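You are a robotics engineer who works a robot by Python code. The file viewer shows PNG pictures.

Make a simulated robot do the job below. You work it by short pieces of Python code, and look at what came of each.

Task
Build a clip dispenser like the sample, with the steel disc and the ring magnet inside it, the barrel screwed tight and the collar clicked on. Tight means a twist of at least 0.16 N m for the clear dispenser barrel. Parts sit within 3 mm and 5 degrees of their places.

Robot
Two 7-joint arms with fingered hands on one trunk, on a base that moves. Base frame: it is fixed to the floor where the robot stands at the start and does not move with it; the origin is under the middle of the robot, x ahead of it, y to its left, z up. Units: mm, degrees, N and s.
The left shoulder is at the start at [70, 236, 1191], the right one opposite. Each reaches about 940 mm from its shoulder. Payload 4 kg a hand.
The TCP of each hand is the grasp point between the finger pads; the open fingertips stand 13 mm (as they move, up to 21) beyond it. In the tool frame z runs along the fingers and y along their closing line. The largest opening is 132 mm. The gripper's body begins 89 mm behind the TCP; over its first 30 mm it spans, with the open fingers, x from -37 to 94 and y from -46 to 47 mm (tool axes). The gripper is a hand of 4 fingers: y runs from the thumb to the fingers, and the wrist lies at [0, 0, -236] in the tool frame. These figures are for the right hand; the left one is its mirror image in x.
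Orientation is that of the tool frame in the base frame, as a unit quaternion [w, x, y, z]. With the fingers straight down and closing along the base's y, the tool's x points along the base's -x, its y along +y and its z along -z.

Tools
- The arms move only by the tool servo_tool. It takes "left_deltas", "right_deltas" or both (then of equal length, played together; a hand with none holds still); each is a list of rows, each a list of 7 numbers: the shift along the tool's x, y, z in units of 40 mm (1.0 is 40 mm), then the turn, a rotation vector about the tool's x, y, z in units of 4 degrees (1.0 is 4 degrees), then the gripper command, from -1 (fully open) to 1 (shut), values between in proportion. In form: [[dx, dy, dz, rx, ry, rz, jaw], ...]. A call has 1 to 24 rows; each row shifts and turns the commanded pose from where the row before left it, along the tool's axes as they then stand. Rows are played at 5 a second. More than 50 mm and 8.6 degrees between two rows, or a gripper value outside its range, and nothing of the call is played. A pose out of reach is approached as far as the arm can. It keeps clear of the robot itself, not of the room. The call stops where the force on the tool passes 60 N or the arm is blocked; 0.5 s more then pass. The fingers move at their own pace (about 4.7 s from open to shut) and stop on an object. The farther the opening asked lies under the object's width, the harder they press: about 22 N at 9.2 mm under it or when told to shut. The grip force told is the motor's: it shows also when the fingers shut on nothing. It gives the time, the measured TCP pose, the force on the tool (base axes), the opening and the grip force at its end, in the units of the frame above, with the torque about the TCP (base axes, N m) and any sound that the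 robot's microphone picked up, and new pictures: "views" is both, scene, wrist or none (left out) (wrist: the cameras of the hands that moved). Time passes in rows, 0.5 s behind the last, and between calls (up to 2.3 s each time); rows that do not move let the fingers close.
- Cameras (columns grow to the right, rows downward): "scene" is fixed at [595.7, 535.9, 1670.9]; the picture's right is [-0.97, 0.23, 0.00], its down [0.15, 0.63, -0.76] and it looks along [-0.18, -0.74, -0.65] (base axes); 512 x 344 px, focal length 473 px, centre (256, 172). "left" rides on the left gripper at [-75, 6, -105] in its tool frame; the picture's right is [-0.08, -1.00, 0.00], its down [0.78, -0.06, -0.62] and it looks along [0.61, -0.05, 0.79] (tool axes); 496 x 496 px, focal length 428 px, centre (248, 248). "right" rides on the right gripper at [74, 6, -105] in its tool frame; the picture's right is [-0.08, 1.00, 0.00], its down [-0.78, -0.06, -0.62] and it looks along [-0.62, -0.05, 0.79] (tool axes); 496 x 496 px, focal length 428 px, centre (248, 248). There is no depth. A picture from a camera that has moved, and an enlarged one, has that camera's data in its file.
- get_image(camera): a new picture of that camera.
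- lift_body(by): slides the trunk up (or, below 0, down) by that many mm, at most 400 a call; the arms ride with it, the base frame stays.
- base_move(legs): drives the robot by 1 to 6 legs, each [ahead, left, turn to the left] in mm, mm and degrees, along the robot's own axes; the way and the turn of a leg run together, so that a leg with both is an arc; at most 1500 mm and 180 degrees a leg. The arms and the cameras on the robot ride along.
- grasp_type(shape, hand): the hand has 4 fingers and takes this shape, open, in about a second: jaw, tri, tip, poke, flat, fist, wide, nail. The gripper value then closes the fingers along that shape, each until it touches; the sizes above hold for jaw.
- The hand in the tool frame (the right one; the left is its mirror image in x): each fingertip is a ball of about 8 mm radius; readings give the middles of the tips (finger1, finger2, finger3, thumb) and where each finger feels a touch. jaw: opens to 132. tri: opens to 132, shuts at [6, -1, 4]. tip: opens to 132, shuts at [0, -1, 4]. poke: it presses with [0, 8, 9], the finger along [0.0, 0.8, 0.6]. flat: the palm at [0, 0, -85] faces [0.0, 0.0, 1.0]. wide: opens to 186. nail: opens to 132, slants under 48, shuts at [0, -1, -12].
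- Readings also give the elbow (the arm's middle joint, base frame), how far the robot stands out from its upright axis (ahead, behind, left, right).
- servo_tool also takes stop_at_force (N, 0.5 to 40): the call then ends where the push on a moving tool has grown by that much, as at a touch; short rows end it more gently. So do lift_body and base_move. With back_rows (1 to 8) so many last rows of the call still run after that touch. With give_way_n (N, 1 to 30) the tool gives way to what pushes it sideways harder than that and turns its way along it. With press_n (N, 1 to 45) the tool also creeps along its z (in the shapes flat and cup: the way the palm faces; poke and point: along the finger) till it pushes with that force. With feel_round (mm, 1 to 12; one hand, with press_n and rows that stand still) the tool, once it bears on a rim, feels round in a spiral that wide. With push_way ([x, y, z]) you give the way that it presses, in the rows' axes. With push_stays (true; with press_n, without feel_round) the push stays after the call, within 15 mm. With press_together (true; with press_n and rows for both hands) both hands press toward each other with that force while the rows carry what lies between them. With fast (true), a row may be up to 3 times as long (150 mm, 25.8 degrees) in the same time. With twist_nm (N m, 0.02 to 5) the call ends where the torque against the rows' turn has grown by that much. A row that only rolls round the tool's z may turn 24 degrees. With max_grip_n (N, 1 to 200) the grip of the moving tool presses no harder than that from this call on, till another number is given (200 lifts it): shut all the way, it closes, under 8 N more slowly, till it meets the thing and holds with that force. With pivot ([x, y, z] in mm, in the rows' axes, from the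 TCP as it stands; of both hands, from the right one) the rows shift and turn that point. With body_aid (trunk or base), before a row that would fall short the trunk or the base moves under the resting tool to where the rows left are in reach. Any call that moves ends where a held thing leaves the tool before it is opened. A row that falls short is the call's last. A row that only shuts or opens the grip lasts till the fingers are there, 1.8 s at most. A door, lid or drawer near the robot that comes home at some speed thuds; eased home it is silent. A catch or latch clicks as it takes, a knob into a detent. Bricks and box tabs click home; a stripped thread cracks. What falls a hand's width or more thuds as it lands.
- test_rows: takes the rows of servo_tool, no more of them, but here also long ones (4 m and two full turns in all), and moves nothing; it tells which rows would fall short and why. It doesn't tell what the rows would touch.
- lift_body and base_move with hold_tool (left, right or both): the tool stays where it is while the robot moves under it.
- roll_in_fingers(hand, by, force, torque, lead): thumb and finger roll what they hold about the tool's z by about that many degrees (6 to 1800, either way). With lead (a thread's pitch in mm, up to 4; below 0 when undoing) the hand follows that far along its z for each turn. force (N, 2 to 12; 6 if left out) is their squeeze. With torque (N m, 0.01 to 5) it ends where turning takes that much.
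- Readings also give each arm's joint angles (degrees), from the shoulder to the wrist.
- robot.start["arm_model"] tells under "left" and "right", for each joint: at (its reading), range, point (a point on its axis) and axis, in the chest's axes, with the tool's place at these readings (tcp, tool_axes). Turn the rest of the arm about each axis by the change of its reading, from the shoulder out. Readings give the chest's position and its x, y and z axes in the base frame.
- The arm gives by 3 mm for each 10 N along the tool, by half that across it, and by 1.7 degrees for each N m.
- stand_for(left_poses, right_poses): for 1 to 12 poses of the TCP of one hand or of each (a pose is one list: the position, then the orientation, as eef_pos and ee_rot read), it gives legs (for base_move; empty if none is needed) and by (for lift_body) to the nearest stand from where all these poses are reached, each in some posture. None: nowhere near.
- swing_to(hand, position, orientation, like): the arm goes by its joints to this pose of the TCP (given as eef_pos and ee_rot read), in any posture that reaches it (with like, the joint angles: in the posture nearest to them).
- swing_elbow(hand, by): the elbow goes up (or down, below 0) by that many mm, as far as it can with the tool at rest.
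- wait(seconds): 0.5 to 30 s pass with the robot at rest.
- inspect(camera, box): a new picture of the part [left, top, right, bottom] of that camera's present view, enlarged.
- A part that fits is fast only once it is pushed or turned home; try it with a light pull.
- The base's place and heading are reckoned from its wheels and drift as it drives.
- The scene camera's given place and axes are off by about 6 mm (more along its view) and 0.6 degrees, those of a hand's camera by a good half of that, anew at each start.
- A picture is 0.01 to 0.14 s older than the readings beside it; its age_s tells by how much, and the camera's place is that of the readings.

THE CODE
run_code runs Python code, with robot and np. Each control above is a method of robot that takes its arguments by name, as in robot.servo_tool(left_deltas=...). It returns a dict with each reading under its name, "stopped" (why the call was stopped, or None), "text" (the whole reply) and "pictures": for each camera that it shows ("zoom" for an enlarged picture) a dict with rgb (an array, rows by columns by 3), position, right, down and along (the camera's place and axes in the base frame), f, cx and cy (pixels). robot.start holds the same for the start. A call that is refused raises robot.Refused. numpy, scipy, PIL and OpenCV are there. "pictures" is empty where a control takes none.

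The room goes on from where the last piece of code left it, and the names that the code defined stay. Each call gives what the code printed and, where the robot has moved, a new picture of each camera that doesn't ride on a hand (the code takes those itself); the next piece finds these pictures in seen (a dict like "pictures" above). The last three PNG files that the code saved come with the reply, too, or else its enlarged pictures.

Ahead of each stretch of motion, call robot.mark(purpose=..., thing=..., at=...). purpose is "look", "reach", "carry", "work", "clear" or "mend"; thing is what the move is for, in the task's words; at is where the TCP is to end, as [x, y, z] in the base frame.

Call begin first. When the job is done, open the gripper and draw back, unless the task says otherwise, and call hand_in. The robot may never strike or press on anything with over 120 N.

Request:
begin()

```text
The code runs in /workdir/runs/start0.
time_s: 0.0
left_eef_pos: [409.6, -38.3, 1087.7]
left_ee_rot: [0.0, 0.0, 1.0, 0.001]
left_wrist_force: [-0.2, 0.0, 0.1]
left_wrist_torque: [0.0, 0.0, 0.01]
left_grip_width: 132.0
left_finger_force: 0.1
left_shape: jaw
left_fingertips: [[-23.1, 73.6, 5.1], [-0.5, 74.1, 4.6], [22.8, 74.2, 5.0], [0.5, -75.7, 3.1]]
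left_joint angles: [126.2, 7.7, -92.2, 103.4, -83.7, 35.4, -82.9]
left_elbow: [351.3, 249.1, 1395.8]
right_eef_pos: [371.2, -555.2, 1027.7]
right_ee_rot: [0.0, 0.0, 1.0, 0.001]
right_wrist_force: [0.1, -0.6, -0.6]
right_wrist_torque: [-0.02, 0.01, 0.01]
right_grip_width: 132.1
right_finger_force: 0.0
right_shape: jaw
right_fingertips: [[23.1, 74.0, 5.0], [0.2, 74.2, 6.2], [-22.8, 75.3, 4.5], [-0.6, -74.9, 3.3]]
right_joint angles: [3.6, 132.0, -18.0, 109.1, -62.4, 35.1, 19.7]
right_elbow: [85.3, -499.7, 1419.2]
trunk travel left (down, up): [-671.0, 269.0]
robot x, y, heading: [1.6, -0.2, 0.1]
stands out: [510.0, 288.0, 309.0, 642.0]
chest position: [2.2, -2.4, 1191.6]
chest axes: [[1.0, 0.0, -0.0026], [0.0, 1.0, 0.0019], [0.0026, -0.0019, 1.0]]
at 0 s; pictures: scene
```

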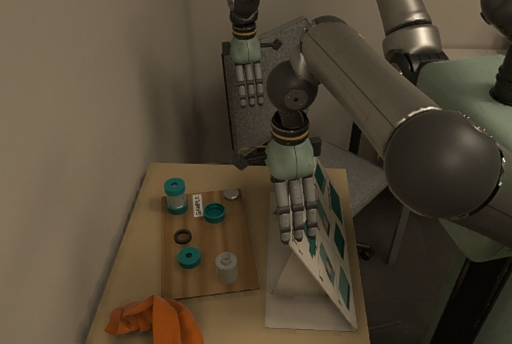

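```python
from PIL import Image
import json
print(robot.start.keys())
print(robot.start['arm_model'])
def save(p,name,scale=1):
    im=Image.fromarray(p['rgb'])
    if scale!=1: im=im.resize((im.width*scale,im.height*scale),Image.LANCZOS)
    im.save(name)
r=robot.inspect(camera='scene',box=[145,165,275,305]); z0=r['pictures']['zoom']; print({k:v for k,v in z0.items() if k!='rgb'}, z0['rgb'].shape); save(z0,'a.png')
l0=robot.get_image(camera='left')['pictures']['left']; save(l0,'l.png',2)
r0=robot.get_image(camera='right')['pictures']['right']; save(r0,'r.png')
print({k:v for k,v in l0.items() if k!='rgb'})
```

```text
dict_keys(['stopped', 'text', 'time_s', 'left_eef_pos', 'left_ee_rot', 'left_wrist_force', 'left_wrist_torque', 'left_grip_width', 'left_finger_force', 'left_shape', 'left_fingertips', 'left_joint angles', 'left_elbow', 'right_eef_pos', 'right_ee_rot', 'right_wrist_force', 'right_wrist_torque', 'right_grip_width', 'right_finger_force', 'right_shape', 'right_fingertips', 'right_joint angles', 'right_elbow', 'trunk travel left (down, up)', 'robot x, y, heading', 'stands out', 'chest position', 'chest axes', 'pictures', 'arm_model'])
{'left': {'at': [126.19, 7.65, -92.21, 103.42, -83.66, 35.4, -82.89], 'range': [[-66.0, 170.0], [-23.0, 147.0], [-147.0, 147.0], [2.0, 144.0], [-84.0, 84.0], [-115.0, 115.0], [-172.0, 172.0]], 'point': [[66.9, 164.5, 0.1], [66.9, 237.8, 0.0], [150.1, 251.8, 61.2], [348.3, 253.3, 205.5], [357.1, -28.4, 199.1], [402.5, -34.1, 135.3], [402.7, -34.3, 80.3]], 'axis': [[0.0, -1.0, 0.0019], [-0.5925, 0.0015, 0.8056], [-0.7984, -0.1342, -0.587], [0.5879, 0.0368, -0.8081], [-0.8068, 0.0992, -0.5825], [0.1234, 0.9924, -0.0018], [-0.0037, 0.0023, 1.0]], 'slides': [False, False, False, False, False, False, False], 'tcp': [403.4, -34.7, -101.1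], 'tool_axes': [[-1.0, -0.0004, -0.0037], [-0.0004, 1.0, -0.0023], [0.0037, -0.0023, -1.0]]}, 'right': {'at': [3.64, 131.96, -17.95, 109.13, -62.43, 35.05, 19.75], 'range': [[-66.0, 170.0], [-23.0, 147.0], [-147.0, 147.0], [2.0, 144.0], [-84.0, 84.0], [-115.0, 115.0], [-172.0, 172.0]], 'point': [[66.9, -160.0, 0.8], [66.9, -233.2, 0.9], [62.3, -310.6, 70.6], [81.8, -497.6, 227.9], [349.7, -508.2, 140.9], [365.2, -550.8, 76.8], [365.4, -551.0, 21.8]], 'axis': [[0.0, -1.0, 0.0019], [-0.9978, -0.0001, -0.0661], [-0.0442, -0.7424, 0.6685], [0.2608, 0.6374, 0.7251], [0.2743, -0.769, 0.5774], [0.9412, 0.3378, 0.0028], [0.0039, -0.0026, -1.0]], 'slides': [False, False, False, False, False, False, False], 'tcp': [366.1, -551.4, -159.6], 'tool_axes': [[-1.0, 0.0001, -0.0039], [0.0001, 1.0, -0.0026], [0.0039, -0.0026, -1.0]]}}
{'position': array([ 595.7,  535.9, 1670.9]), 'right': array([-0.9723,  0.2336,  0.    ]), 'down': array([ 0.1523,  0.634 , -0.7582]), 'along': array([-0.1771, -0.7373, -0.652 ]), 'f': 1161.2, 'cx': 369.0, 'cy': 17.2, 'age_s': 0.078} (344, 512, 3)
{'position': array([ 483.9,  -31.5, 1193.5]), 'right': array([ 0.0767, -0.9971, -0.003 ]), 'down': array([-0.7834, -0.0621,  0.6185]), 'along': array([-0.6168, -0.045 , -0.7858]), 'f': 428.0, 'cx': 248.0, 'cy': 248.0, 'age_s': 0.05}
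at 0 s; pictures: a.png, l.png, r.png
```

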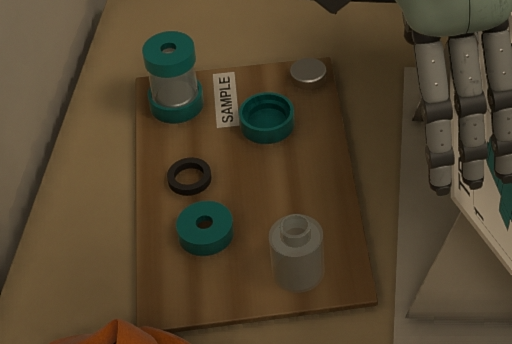

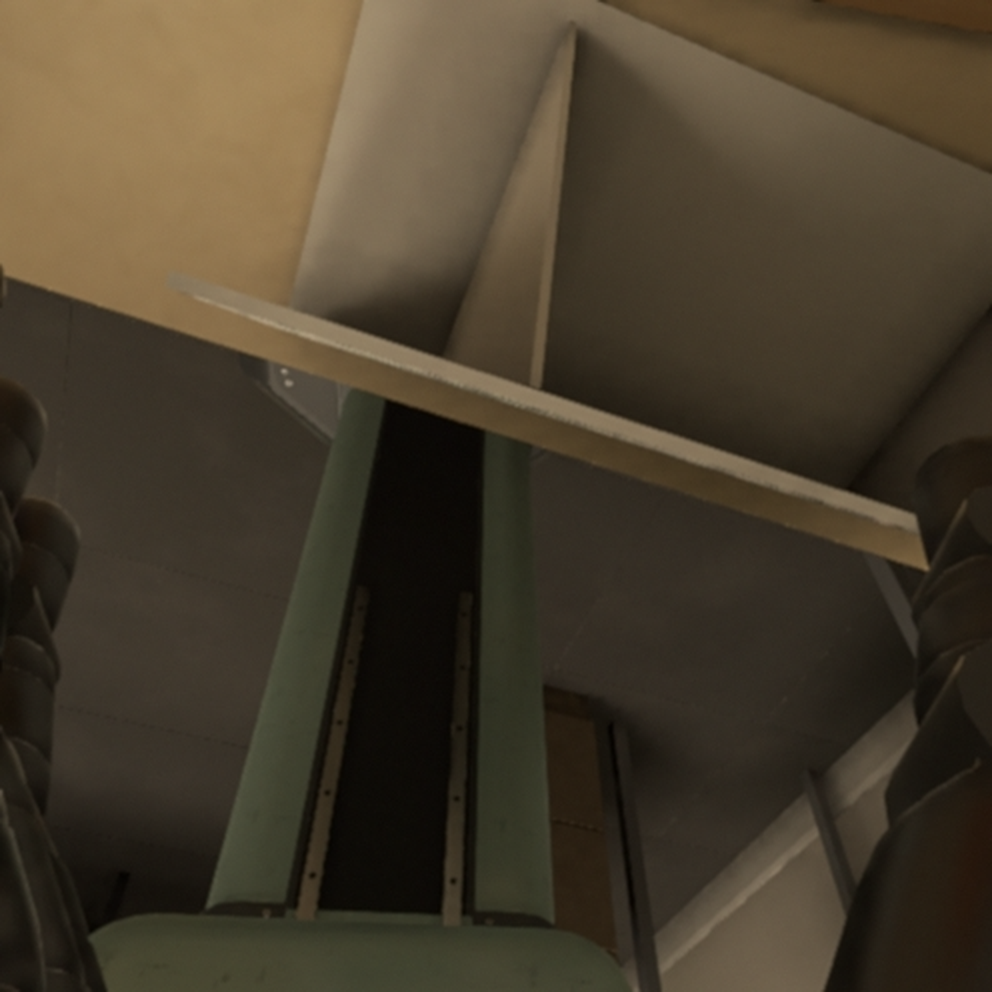

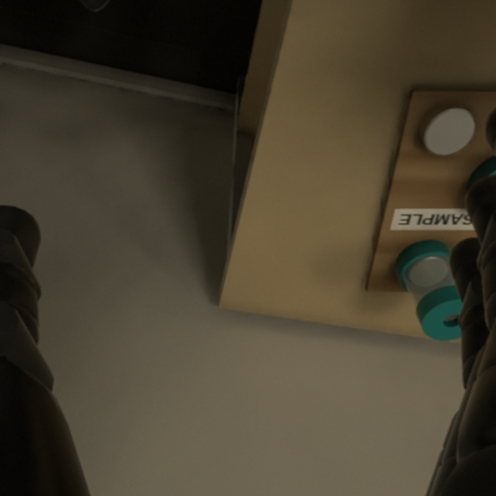

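```python
def zoom(cam,box,name=None,scale=2,gain=1.0):
    p=robot.inspect(camera=cam,box=box)['pictures']['zoom']
    if name:
        q=dict(p); q['rgb']=np.clip(p['rgb']*gain,0,255).astype(np.uint8); save(q,name,scale)
    return p
z1=zoom('scene',[270,145,380,335],'a.png',3,1.6)
z2=zoom('scene',[155,172,245,232],'b.png',2,1.6)
z3=zoom('scene',[162,226,252,286],'c.png',2,1.6)
for z in (z1,z2,z3): print(z['f'],z['cx'],z['cy'],z['rgb'].shape)
print({k:v for k,v in r0.items() if k!='rgb'})
```

```text
855.6 131.1 48.9 (344, 512, 3)
2688.4 574.6 1.3 (344, 512, 3)
2688.4 534.8 -305.9 (344, 512, 3)
{'position': array([ 296.4, -548.5, 1131.2]), 'right': array([0.0766, 0.9971, 0.0016]), 'down': array([ 0.7857, -0.0614,  0.6155]), 'along': array([ 0.6138, -0.0459, -0.7881]), 'f': 428.0, 'cx': 248.0, 'cy': 248.0, 'age_s': 0.04}
at 0 s; pictures: a.png, b.png, c.png
```

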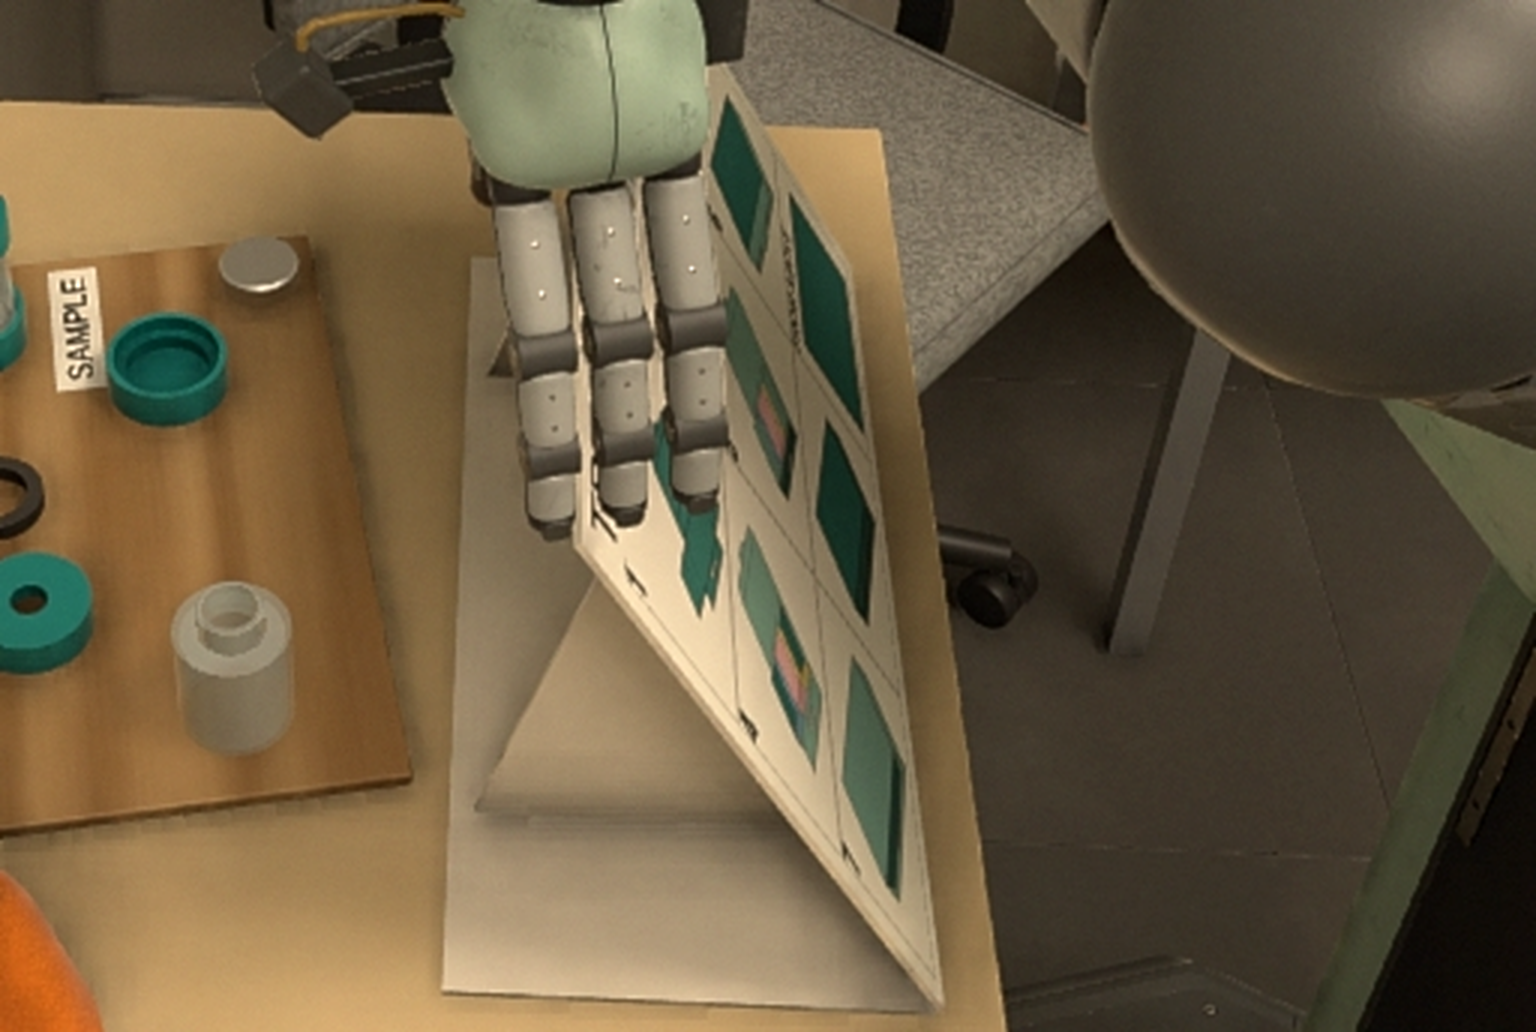

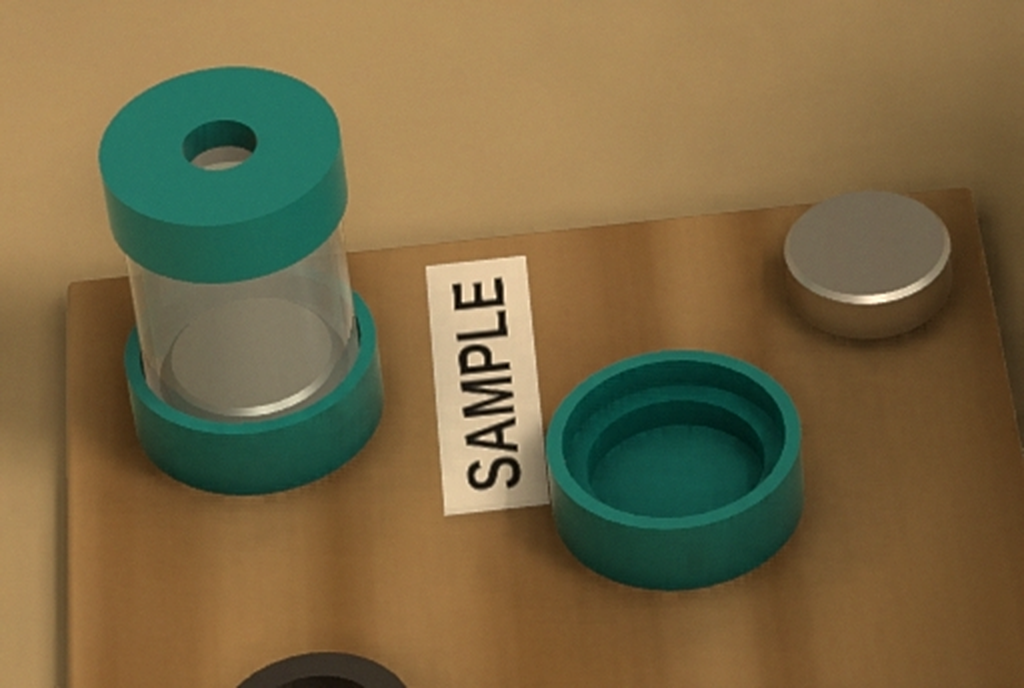

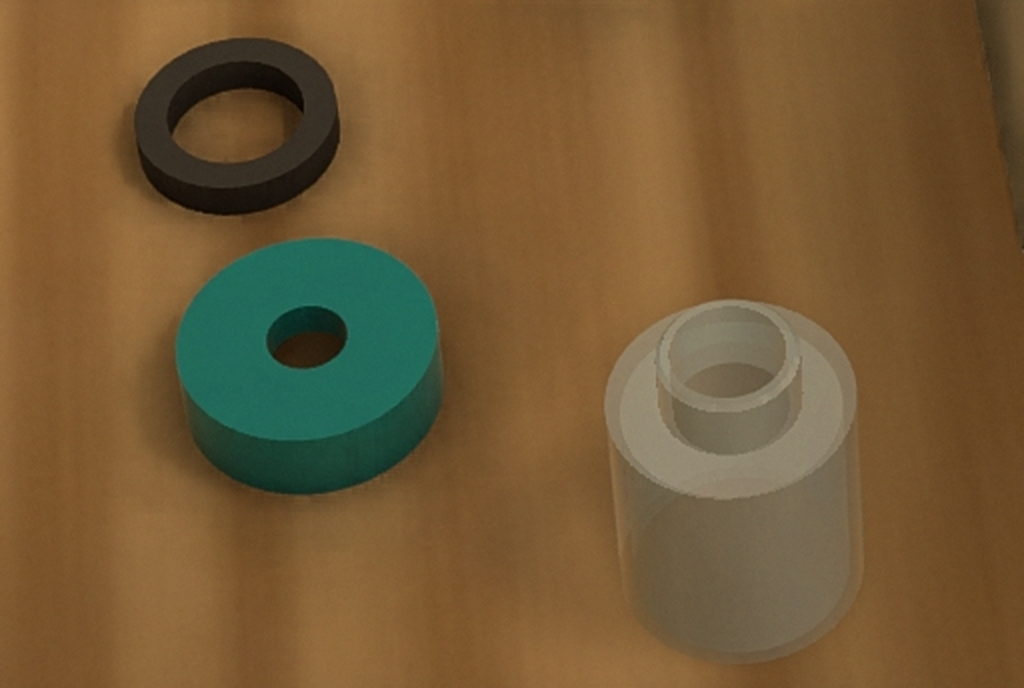

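```python
import cv2
def ray(p,u,v):
    d=np.array(p['along'])+np.array(p['right'])*(u-p['cx'])/p['f']+np.array(p['down'])*(v-p['cy'])/p['f']
    return np.array(p['position'],float),d/np.linalg.norm(d)
def onz(p,u,v,z):
    o,d=ray(p,u,v); return o+d*(z-o[2])/d[2]
def proj(p,X):
    X=np.asarray(X,float)-np.array(p['position'])
    zc=X@np.array(p['along'])
    return np.stack([p['cx']+p['f']*(X@np.array(p['right']))/zc,p['cy']+p['f']*(X@np.array(p['down']))/zc],-1)
def tri(rays):
    A=np.zeros((3,3));b=np.zeros(3)
    for o,d in rays:
        M=np.eye(3)-np.outer(d,d);A+=M;b+=M@o
    X=np.linalg.solve(A,b)
    return X,[float(np.linalg.norm(np.cross(X-o,d))) for o,d in rays]
sc=robot.start['pictures']['scene']
S=6
mos=np.zeros((344*S,512*S,3),np.float32);w=np.zeros((344*S,512*S,1),np.float32)
for top in range(150,300,45):
    for k in range(3):
        p=zoom('scene',[280,top,365,min(top+57,344)])
        s=S*sc['f']/p['f']
        M=np.array([[s,0,S*256-s*p['cx']],[0,s,S*172-s*p['cy']]])
        mos+=cv2.warpAffine(p['rgb'].astype(np.float32),M,(512*S,344*S));w[...,0]+=cv2.warpAffine(np.ones((344,512),np.float32),M,(512*S,344*S))
mos=mos/np.maximum(w,1e-3)
def z1s(u,v): return ((u/3-z1['cx'])*473/z1['f']+256,(v/3-z1['cy'])*473/z1['f']+172)
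pts=np.array([z1s(577,542),z1s(590,-110),z1s(850,270),z1s(942,1005)])
print(pts)
Image.fromarray(np.clip(mos[150*S:335*S,280*S:365*S]*1.6,0,255).astype(np.uint8)).save('a.png')
src=np.float32([z1s(577,542),z1s(728,66),z1s(850,270),z1s(942,1005)])*S
dst=np.float32([[50,50],[950,400],[950,950],[50,950]])
H=cv2.getPerspectiveTransform(src,dst)
Image.fromarray(np.clip(cv2.warpPerspective(mos,H,(1000,1000))*1.6,0,255).astype(np.uint8)).save('b.png')
zr=zoom('right',[350,80,496,226],'c.png',2,1.8)
```

```text
[[289.85152719 244.84435873]
 [292.24711703 124.69631448]
 [340.15891382 194.72124825]
 [357.11231884 330.16421225]]
at 0 s; pictures: a.png, b.png, c.png
```

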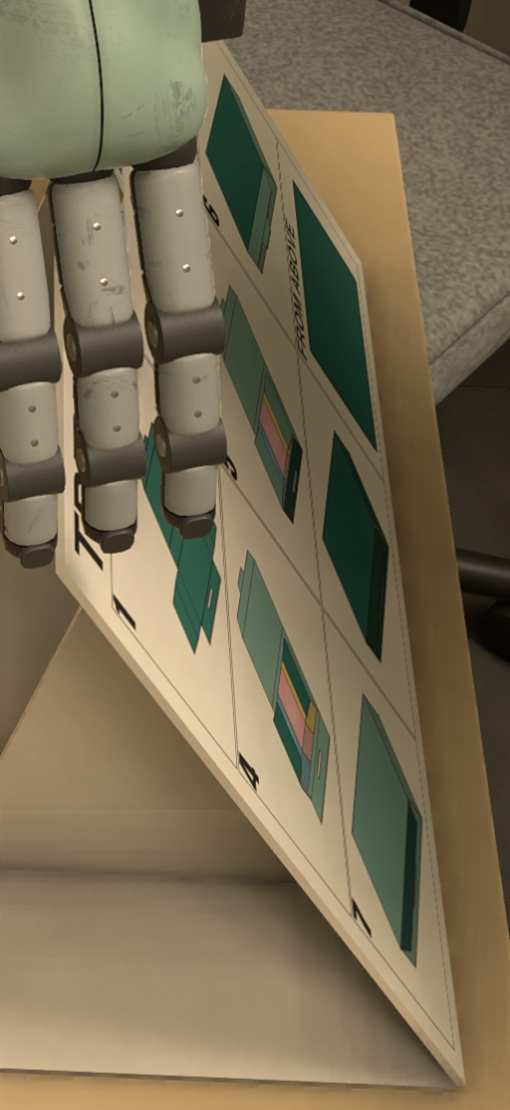

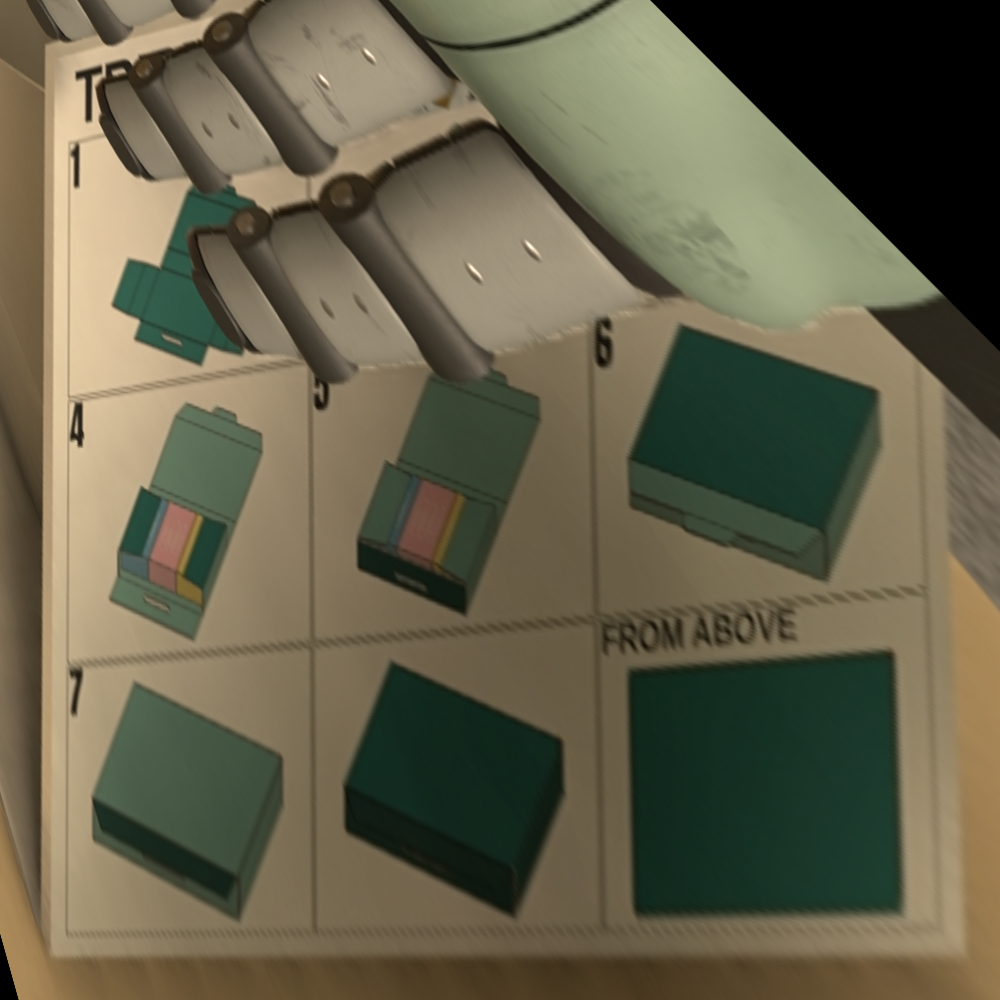

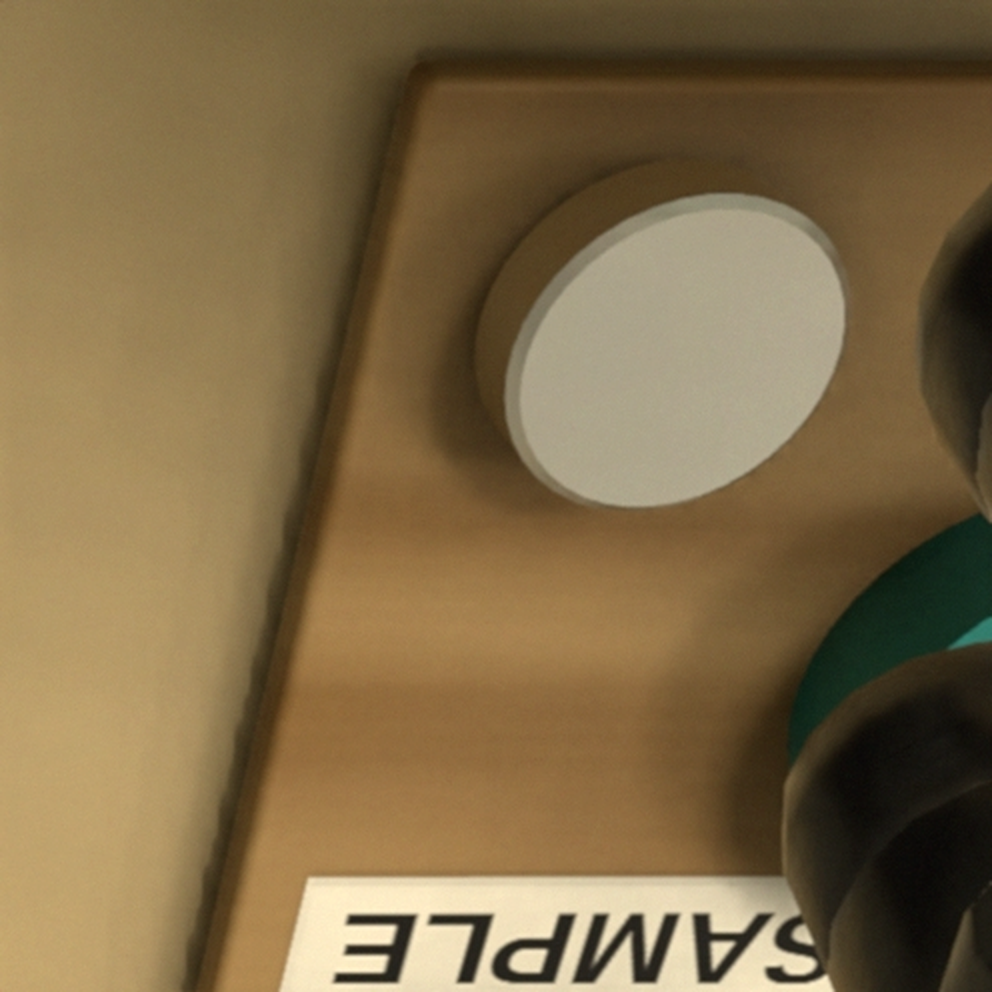

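```python
print(tri([ray(z2,526/2,256/2),ray(zr,308/2,878/2)]))
print(tri([ray(z2,970/2,188/2),ray(zr,428/2,80/2)]))
print('disc',tri([ray(z2,867/2,243/2),ray(zr,682/2,357/2)]))
zr2=zoom('right',[350,195,496,345],'a.png',2,1.8)
zs=zoom('scene',[135,168,220,225],'b.png',3,1.8)
# card
print('card top corner',tri([ray(z1,577/3,542/3),ray(l0,172/2,280/2)]))
print('card brace tip',tri([ray(z1,476/3,808/3),ray(l0,574/2,24/2)]))
```

```text
(array([ 526.46115483, -420.63511624,  780.24814112]), [6.253571365014381, 6.253571365014627])
(array([ 416.28076434, -420.62777443,  776.69537159]), [5.0967939277111025, 5.096793927711047])
disc (array([ 447.0952712 , -390.33240352,  792.84732188]), [4.756219633749889, 4.756219633749893])
card top corner (array([ 411.9778045 ,   24.99618454, 1040.81526553]), [0.7438196575450415, 0.7438196575451397])
card brace tip (array([415.42298076, -70.15557468, 764.25582055]), [0.741164770046014, 0.7411647700457972])
at 0 s; pictures: a.png, b.png
```

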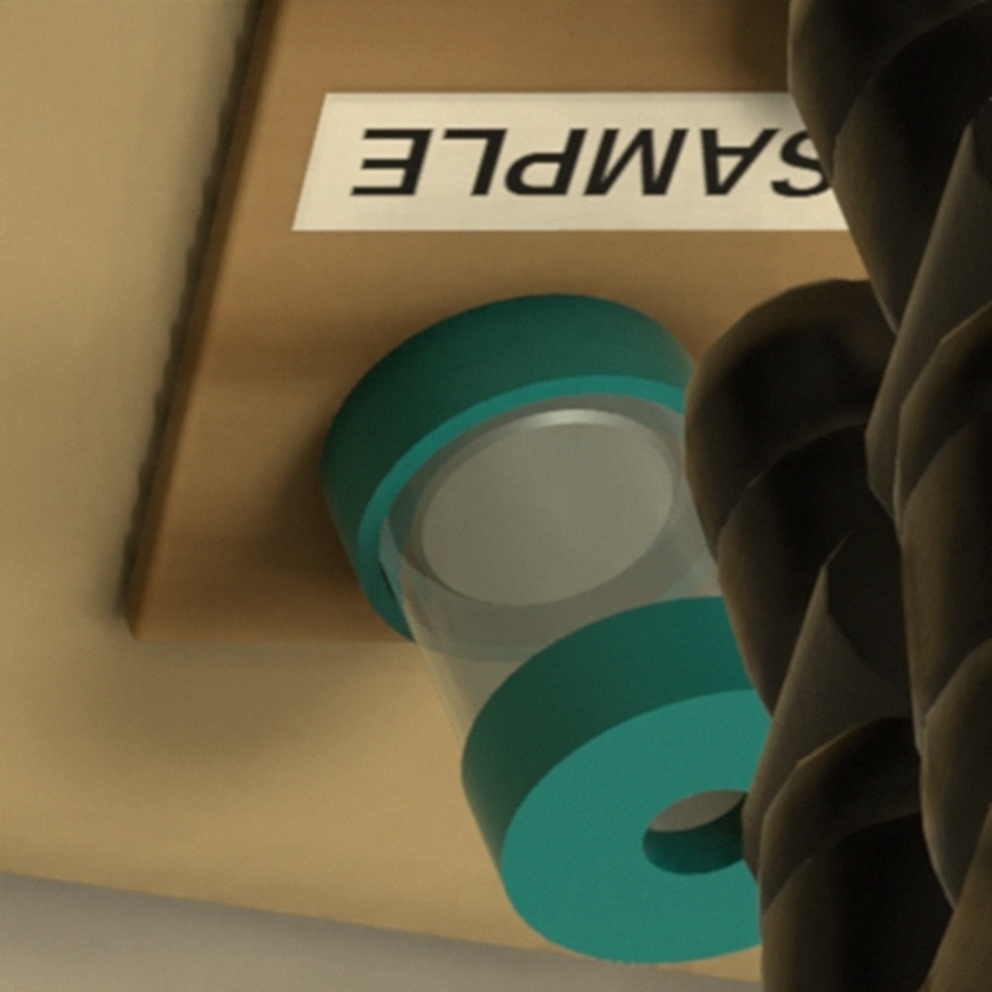

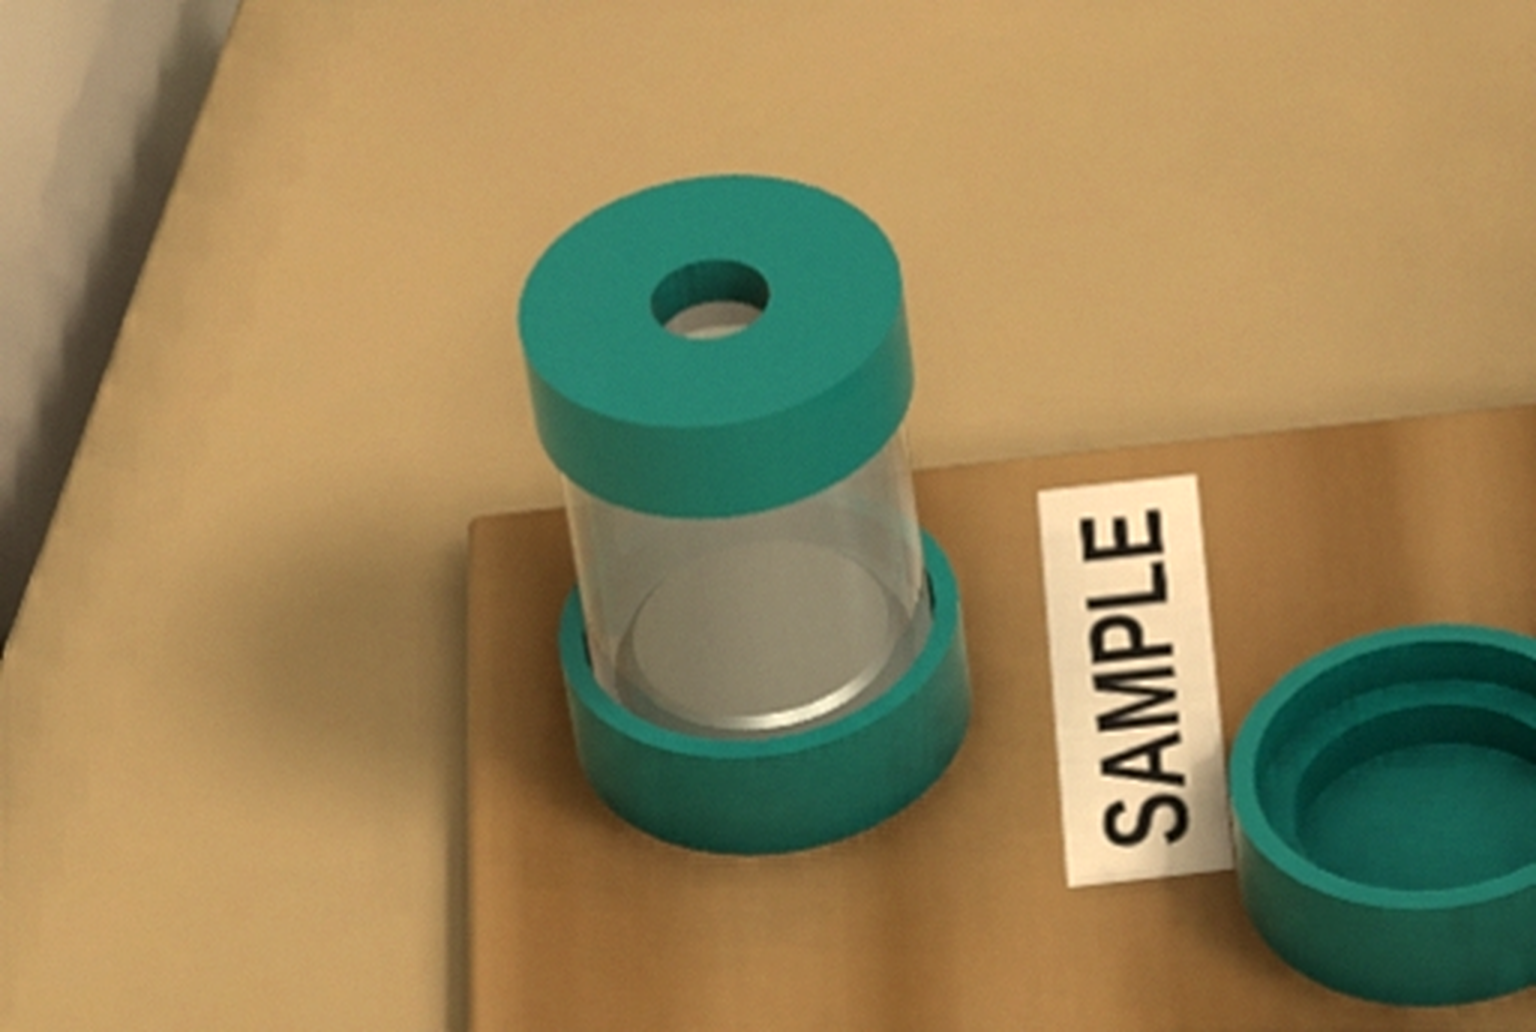

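```python
from scipy.optimize import least_squares
TH=np.linspace(0,2*np.pi,360,endpoint=False)
def circ(x,y,z,r,th=TH): return np.stack([x+r*np.cos(th),y+r*np.sin(th),np.full_like(th,z)],-1)
def ext(p,x,y,z,r):
    q=proj(p,circ(x,y,z,r)); return np.array([q[:,0].min(),q[:,0].max(),q[:,1].min(),q[:,1].max()])
def fitcyl(p,e,bot,zb,s=2):
    e=np.array(e,float)/s; c=onz(p,(e[0]+e[1])/2,e[3]-20,zb+10)
    def f(v):
        r=ext(p,v[0],v[1],zb+v[3],v[2])-e
        return np.r_[r[~np.isnan(r)],ext(p,v[0],v[1],zb,v[2])[3]-bot/s]
    o=least_squares(f,[c[0],c[1],20,10]); return np.round(o.x,1),np.round(o.fun,1)
for zb in (770,778):
    print(zb)
    print('base',fitcyl(z2,[547,802,350,530],590,zb))
    print('disc',fitcyl(z2,[784,951,191,305],338,zb))
    print('ring',fitcyl(z3,[135,339,38,187],214,zb))
    print('collar',fitcyl(z3,[176,438,238,440],493,zb))
    print('barrel',fitcyl(z3,[604,857,np.nan,498],663,zb),fitcyl(z3,[604,857,301,498],663,zb))
    print('sample base',fitcyl(z2,[125,381,262,435],494,zb))
    print('board',[onz(z0,u,v,zb).round() for u,v in [(136,78),(331,58),(377,302),(139,328)]])
print('card base',[onz(z1,u/3,v/3,764).round() for u,v in [(444,990),(940,1008),(850,270),(472,258)]])
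print('table',[onz(sc,u,v,762).round() for u,v in [(150,163),(346,169),(369,343),(86,343)]])
print('card top far',onz(l0,918/2,518/2,1040), onz(l0,172/2,280/2,1040))
print('sample top',tri([ray(zs,710/3,299/3),ray(zr2,703/2,831/2)]))
print(tri([ray(zs,472/3,520/3),ray(zr2,138/2,640/2)]),tri([ray(zs,1038/3,491/3),ray(zr2,292/2,230/2)]))
```

```text
770
base (array([ 498.2, -336.8,   29.1,   19.5]), array([ 0.2, -0.2, -0.3,  0.3,  0. ]))
disc (array([ 441.1, -398.3,   20.1,   10.9]), array([ 0.1, -0.1, -0.1,  0.1,  0. ]))
ring (array([ 588.5, -278.5,   22.1,    8.5]), array([ 0.5, -0.5, -0.6,  0.6, -0. ]))
collar (array([ 581.8, -204.6,   27.1,   17.2]), array([ 0.3, -0.3, -0.4,  0.4,  0. ]))
barrel (array([ 502.6, -139.9,   25.1,   53.3]), array([-0.,  0., -0.,  0.])) (array([ 502.6, -139.7,   24.9,   52.9]), array([ 0.5, -0.5, -0.6,  0.6,  0. ]))
sample base (array([ 589. , -390.1,   29.5,   18.9]), array([ 0.6, -0.6, -0.9,  0.8,  0. ]))
board [array([ 630., -442.,  770.]), array([ 410., -423.,  770.]), array([438., -88., 770.]), array([ 655., -111.,  770.])]
778
base (array([ 499. , -329. ,   28.9,   19.4]), array([ 0.2, -0.2, -0.3,  0.3, -0. ]))
disc (array([ 442.5, -390. ,   19.9,   10.8]), array([ 0.1, -0.1, -0.1,  0.1,  0. ]))
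ring (array([ 588.6, -271.3,   21.9,    8.4]), array([ 0.5, -0.5, -0.6,  0.6,  0. ]))
collar (array([ 581.9, -198. ,   26.9,   17. ]), array([ 0.3, -0.3, -0.4,  0.4,  0. ]))
barrel (array([ 503.4, -133.9,   24.9,   52.8]), array([-0.,  0., -0., -0.])) (array([ 503.4, -133.7,   24.7,   52.5]), array([ 0.5, -0.5, -0.6,  0.6,  0. ]))
sample base (array([ 589. , -381.9,   29.2,   18.7]), array([ 0.6, -0.6, -0.9,  0.8,  0. ]))
board [array([ 629., -434.,  778.]), array([ 412., -415.,  778.]), array([440., -82., 778.]), array([ 654., -105.,  778.])]
card base [array([448.,   8., 764.]), array([262.,  61., 764.]), array([ 144., -341.,  764.]), array([ 330., -395.,  764.])]
table [array([ 650., -607.,  762.]), array([  86., -443.,  762.]), array([248.,  92., 762.]), array([819., -45., 762.])]
card top far [ 364.67881923 -138.58961299 1040.        ] [ 410.77505067   25.29586618 1040.        ]
sample top (array([ 594.16038785, -383.72518614,  864.5827033 ]), [6.271423262577518, 6.2714232625775255])
(array([ 634.06605226, -437.7495539 ,  780.76548701]), [6.725989001659547, 6.7259890016597295]) (array([ 550.26914379, -422.68452982,  780.77953669]), [6.30137756247031, 6.301377562470469])
at 0 s; pictures: none, as the robot has not moved
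```

```python
from scipy.spatial.transform import Rotation as Rot
np.set_printoptions(suppress=True,precision=2,linewidth=160)
def q2R(q): return Rot.from_quat([q[1],q[2],q[3],q[0]]).as_matrix()
def Ryaw(a): return Rot.from_euler('z',a,degrees=True).as_matrix()@np.diag([-1.,1,-1])
def G(w): return float(np.clip(1-2*w/132,-1,1))
last=robot.start
def pose(r=None,h='right'):
    r=r or last; return np.array(r[h+'_eef_pos'],float),q2R(r[h+'_ee_rot'])
def plan(pts,R1,g,n=None,step=36,astep=7.0,start=None,blend=25):
    p0,R0=start or pose()
    if R1 is None: R1=R0
    P=[p0]+[np.array(p,float) for p in pts]
    Q=[P[0]]
    for i in range(1,len(P)-1):
        a,b,c=P[i-1],P[i],P[i+1]
        la,lc=np.linalg.norm(a-b),np.linalg.norm(c-b)
        s=b+(a-b)/la*min(blend,la/2); e=b+(c-b)/lc*min(blend,lc/2)
        for t in np.linspace(0,1,9): Q.append((1-t)**2*s+2*t*(1-t)*b+t*t*e)
    Q.append(P[-1]);Q=np.array(Q)
    L=np.r_[0,np.cumsum(np.linalg.norm(np.diff(Q,axis=0),axis=1)+1e-9)]
    rv=Rot.from_matrix(R0.T@R1).as_rotvec()
    if n is None: n=int(min(24,max(2,np.ceil(1.3*max(L[-1]/step,np.degrees(np.linalg.norm(rv))/astep))+1)))
    t=(np.arange(n)+.5)/n; v=np.minimum(1,np.minimum(t,1-t)/0.25+0.1); s=np.cumsum(v)/v.sum()
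    rows=[];pp,Rp=p0,R0
    for i,si in enumerate(s):
        p=np.array([np.interp(si*L[-1],L,Q[:,k]) for k in range(3)]); R=R0@Rot.from_rotvec(rv*si).as_matrix()
        rows.append([float(x) for x in np.r_[Rp.T@(p-pp)/40,np.degrees(Rot.from_matrix(Rp.T@R).as_rotvec())/4,g]]);pp,Rp=p,R
    return rows
def show(r,h='right'):
    p,R=pose(r,h)
    print('t',r['time_s'],'stopped',r['stopped'],'| pos',p,'yaw %.1f'%np.degrees(np.arctan2(-R[0,1],R[1,1])),'z axis',np.round(R[:,2],4).tolist())
    for k in r:
        if (k.startswith(h) and 'eef' not in k and 'ee_rot' not in k) or k not in robot.start: print('  ',k,r[k])
def servo(rows,**k):
    global last
    last=robot.servo_tool(right_deltas=rows,**k); show(last); return last
AM=robot.start['arm_model']
def fk(q,h='right',r=None):
    r=r or last; m=AM[h]; R=np.eye(3);t=np.zeros(3);pts=[]
    for i in range(7):
        p=np.array(m['point'][i]);a=np.array(m['axis'][i]);a=a/np.linalg.norm(a)
        pts.append(R@p+t)
        Ri=Rot.from_rotvec(a*np.radians(q[i]-m['at'][i])).as_matrix()
        t=R@(p-Ri@p)+t;R=R@Ri
    pts.append(R@np.array(m['tcp'])+t)
    C=np.array(r['chest axes']).T;c=np.array(r['chest position'])
    return np.array(pts)@C.T+c, C@R@np.array(m['tool_axes']).T
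def ik(p,R,q0,h='right'):
    rg=np.array(AM[h]['range'])
    def f(q):
        P,Rr=fk(q,h); return np.r_[P[-1]-p,300*Rot.from_matrix(R.T@Rr).as_rotvec(),0.02*(q-q0)]
    return least_squares(f,np.clip(q0,rg[:,0]+.1,rg[:,1]-.1),bounds=(rg[:,0],rg[:,1])).x
CARD=np.linspace([412,25,1041],[294,-377,1041],60)
def cardclear(q):
    P,_=fk(q); A=np.vstack([np.linspace(P[i],P[i+1],20) for i in range(2,7)])
    return np.linalg.norm(A[:,None]-CARD[None],axis=2).min()
q=np.array(last['right_joint angles'])
for p,y in [([445,-390,880],90),([445,-390,792],90),([500,-329,810],90),([503,-134,820],90),([589,-271,792],90),([582,-198,792],90)]:
    q=ik(np.array(p),Ryaw(y),q);P,_=fk(q);print(p,q.round(),P[3].round(),P[4].round(),cardclear(q).round())
rows=plan([[447,-392,875]],Ryaw(90),G(60));print(len(rows))
print(robot.test_rows(right_deltas=rows)['text'])
zb=zoom('scene',[196,200,233,225],'a.png',2,2.2)
```

```text
[445, -390, 880] [-34. 142.   2. 118. -34.  19. -34.] [ 250. -448. 1401.] [ 424. -376. 1191.] 149.0
[445, -390, 792] [-50. 141.   5. 113. -28.  10. -34.] [ 298. -451. 1343.] [ 434. -382. 1106.] 144.0
[500, -329, 810] [-55. 147.  17. 107. -34.  15. -28.] [ 329. -417. 1338.] [ 482. -320. 1122.] 179.0
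[503, -134, 820] [-66. 147.  49. 113. -52.   7. -14.] [ 355. -405. 1297.] [ 466. -190. 1152.] 123.0
[589, -271, 792] [-66. 147.  34.  94. -43.  16. -31.] [ 355. -410. 1291.] [ 538. -283. 1118.] 210.0
[582, -198, 792] [-66. 147.  40. 101. -45.  12. -25.] [ 355. -408. 1293.] [ 517. -245. 1130.] 193.0
18
every row is in reach
right fingertips at the last pose, as now bent (base frame): [[372.0, -414.0, 871.0], [372.0, -391.0, 870.0], [372.0, -368.0, 870.0], [521.0, -391.0, 871.0]]
at 0 s; pictures: scene, a.png
```

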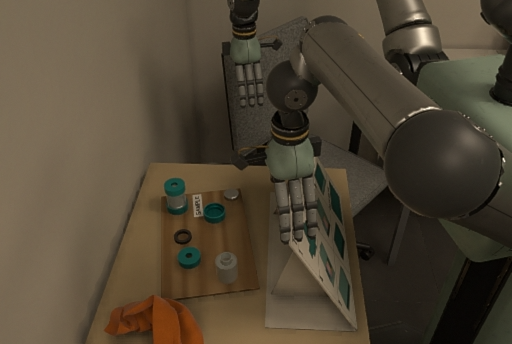

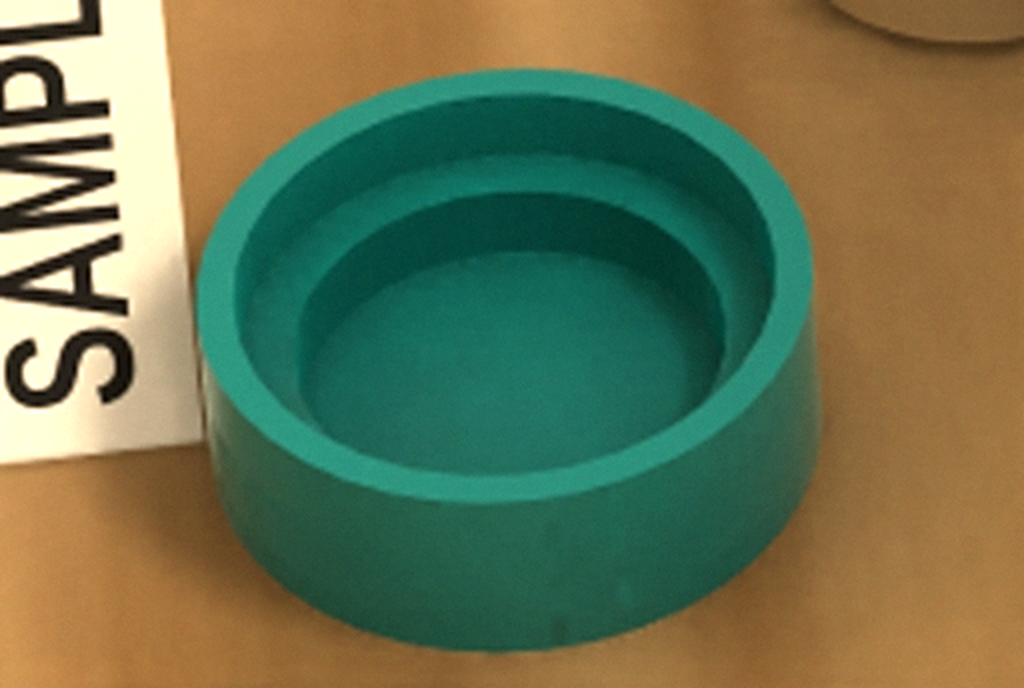

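```python
robot.mark(purpose='reach',thing='steel disc',at=[447,-392,792])
r=servo(rows,views='wrist')
A0=r['pictures']['right']; rA=r
def bright(p,name,g=1.7,s=2):
    q=dict(p);q['rgb']=np.clip(p['rgb']*g,0,255).astype(np.uint8);save(q,name,s)
bright(A0,'a.png'); print(r['chest position'],r['trunk travel left (down, up)'])
zs1=zoom('scene',[185,140,285,225],'b.png',2,1.8)
```

```text
t 4.7 stopped None | pos [ 445.  -391.   877.4] yaw 89.8 z axis [-0.0028, -0.0057, -1.0]
   right_wrist_force [0.0, 0.2, 1.2]
   right_wrist_torque [0.0, 0.01, -0.01]
   right_grip_width 59.6
   right_finger_force 0.0
   right_shape jaw
   right_fingertips [[23.2, 37.9, 5.2], [0.3, 38.1, 5.3], [-23.0, 38.0, 4.7], [0.1, -39.6, 4.4]]
   right_joint angles [-35.8, 134.3, 10.0, 117.7, -44.8, 16.1, -36.9]
   right_elbow [237.1, -480.0, 1374.5]
   right joints allow a turn about the tool's z of [210.0, -140.0]
[2.8, -1.7, 1190.9] [-671.0, 269.0]
at 5 s; pictures: scene, a.png, b.png
```

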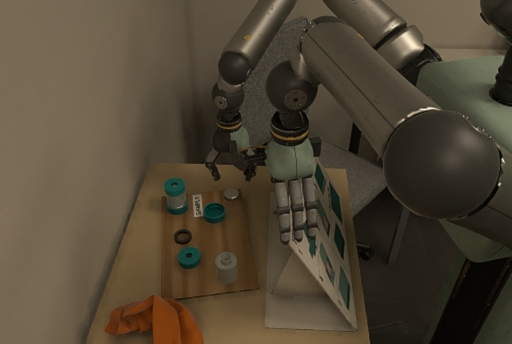

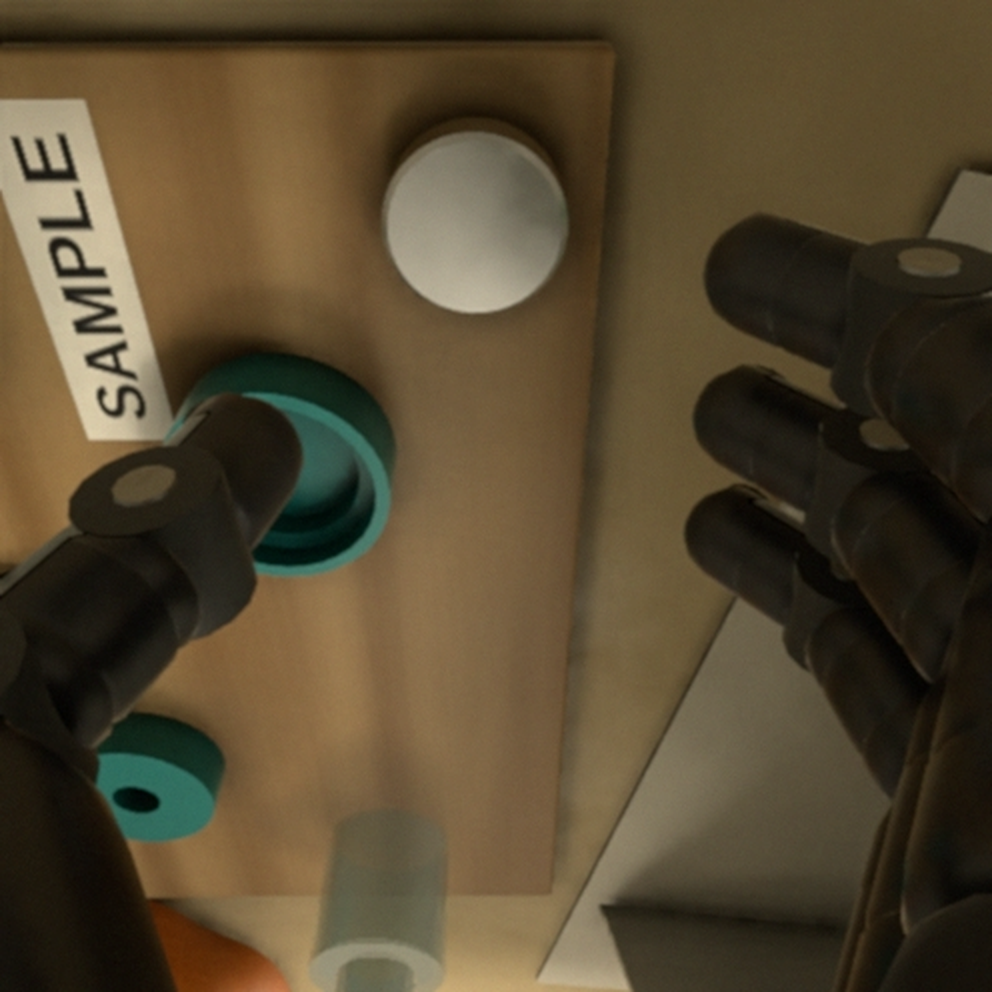

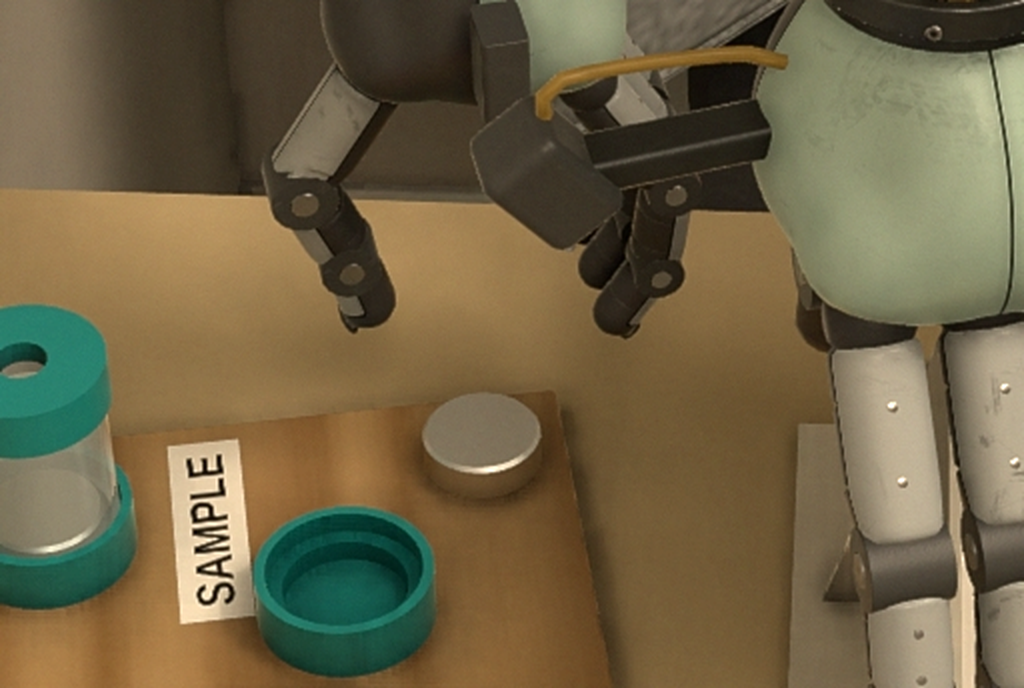

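```python
def zavg(cam,box,n=3):
    ps=[zoom(cam,box) for _ in range(n)]
    p=dict(ps[-1]);p['rgb']=np.mean([q['rgb'].astype(np.float32) for q in ps],0);return p
A1=zavg('right',[175,10,335,170]);bright(A1,'a.png')
A2=zavg('right',[0,40,260,300]);bright(A2,'b.png')
A3=zavg('right',[320,95,496,320]);bright(A3,'c.png',3)
A4=zavg('right',[30,330,290,496])
for p in (A0,A1,A2): print({k:v.tolist() if hasattr(v,'tolist') else v for k,v in p.items() if k!='rgb'})
print(robot.get_image(camera='right')['text'])
print('disc',tri([ray(A0,475/2,222/2),ray(zr,682/2,357/2)]))
print('corner',tri([ray(A0,613/2,48/2),ray(zr,428/2,80/2)]))
print('label',tri([ray(A0,84/2,100/2),ray(zr,308/2,878/2)]))
```

```text
{'position': [440.9, -465.6, 981.7], 'right': [-0.9968, 0.0803, 0.0035], 'down': [0.0655, 0.7871, 0.6133], 'along': [0.0465, 0.6115, -0.7899], 'f': 428.0, 'cx': 248.0, 'cy': 248.0, 'age_s': 0.054}
{'position': [440.9, -465.6, 981.7], 'right': [-0.9968, 0.0803, 0.0035], 'down': [0.0655, 0.7871, 0.6133], 'along': [0.0465, 0.6115, -0.7899], 'f': 1326.8, 'cx': 226.3, 'cy': 737.8, 'age_s': 0.054}
{'position': [440.9, -465.6, 981.7], 'right': [-0.9968, 0.0803, 0.0035], 'down': [0.0655, 0.7871, 0.6133], 'along': [0.0465, 0.6115, -0.7899], 'f': 816.5, 'cx': 473.1, 'cy': 396.8, 'age_s': 0.054}
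taken
disc (array([ 449.71, -396.52,  797.99]), [2.3869869631767147, 2.3869869631767835])
corner (array([ 418.46, -426.95,  785.86]), [1.5862209932255782, 1.5862209932256373])
label (array([ 528.76, -426.78,  788.65]), [1.7753668340629802, 1.7753668340627462])
at 5 s; pictures: a.png, b.png, c.png
```

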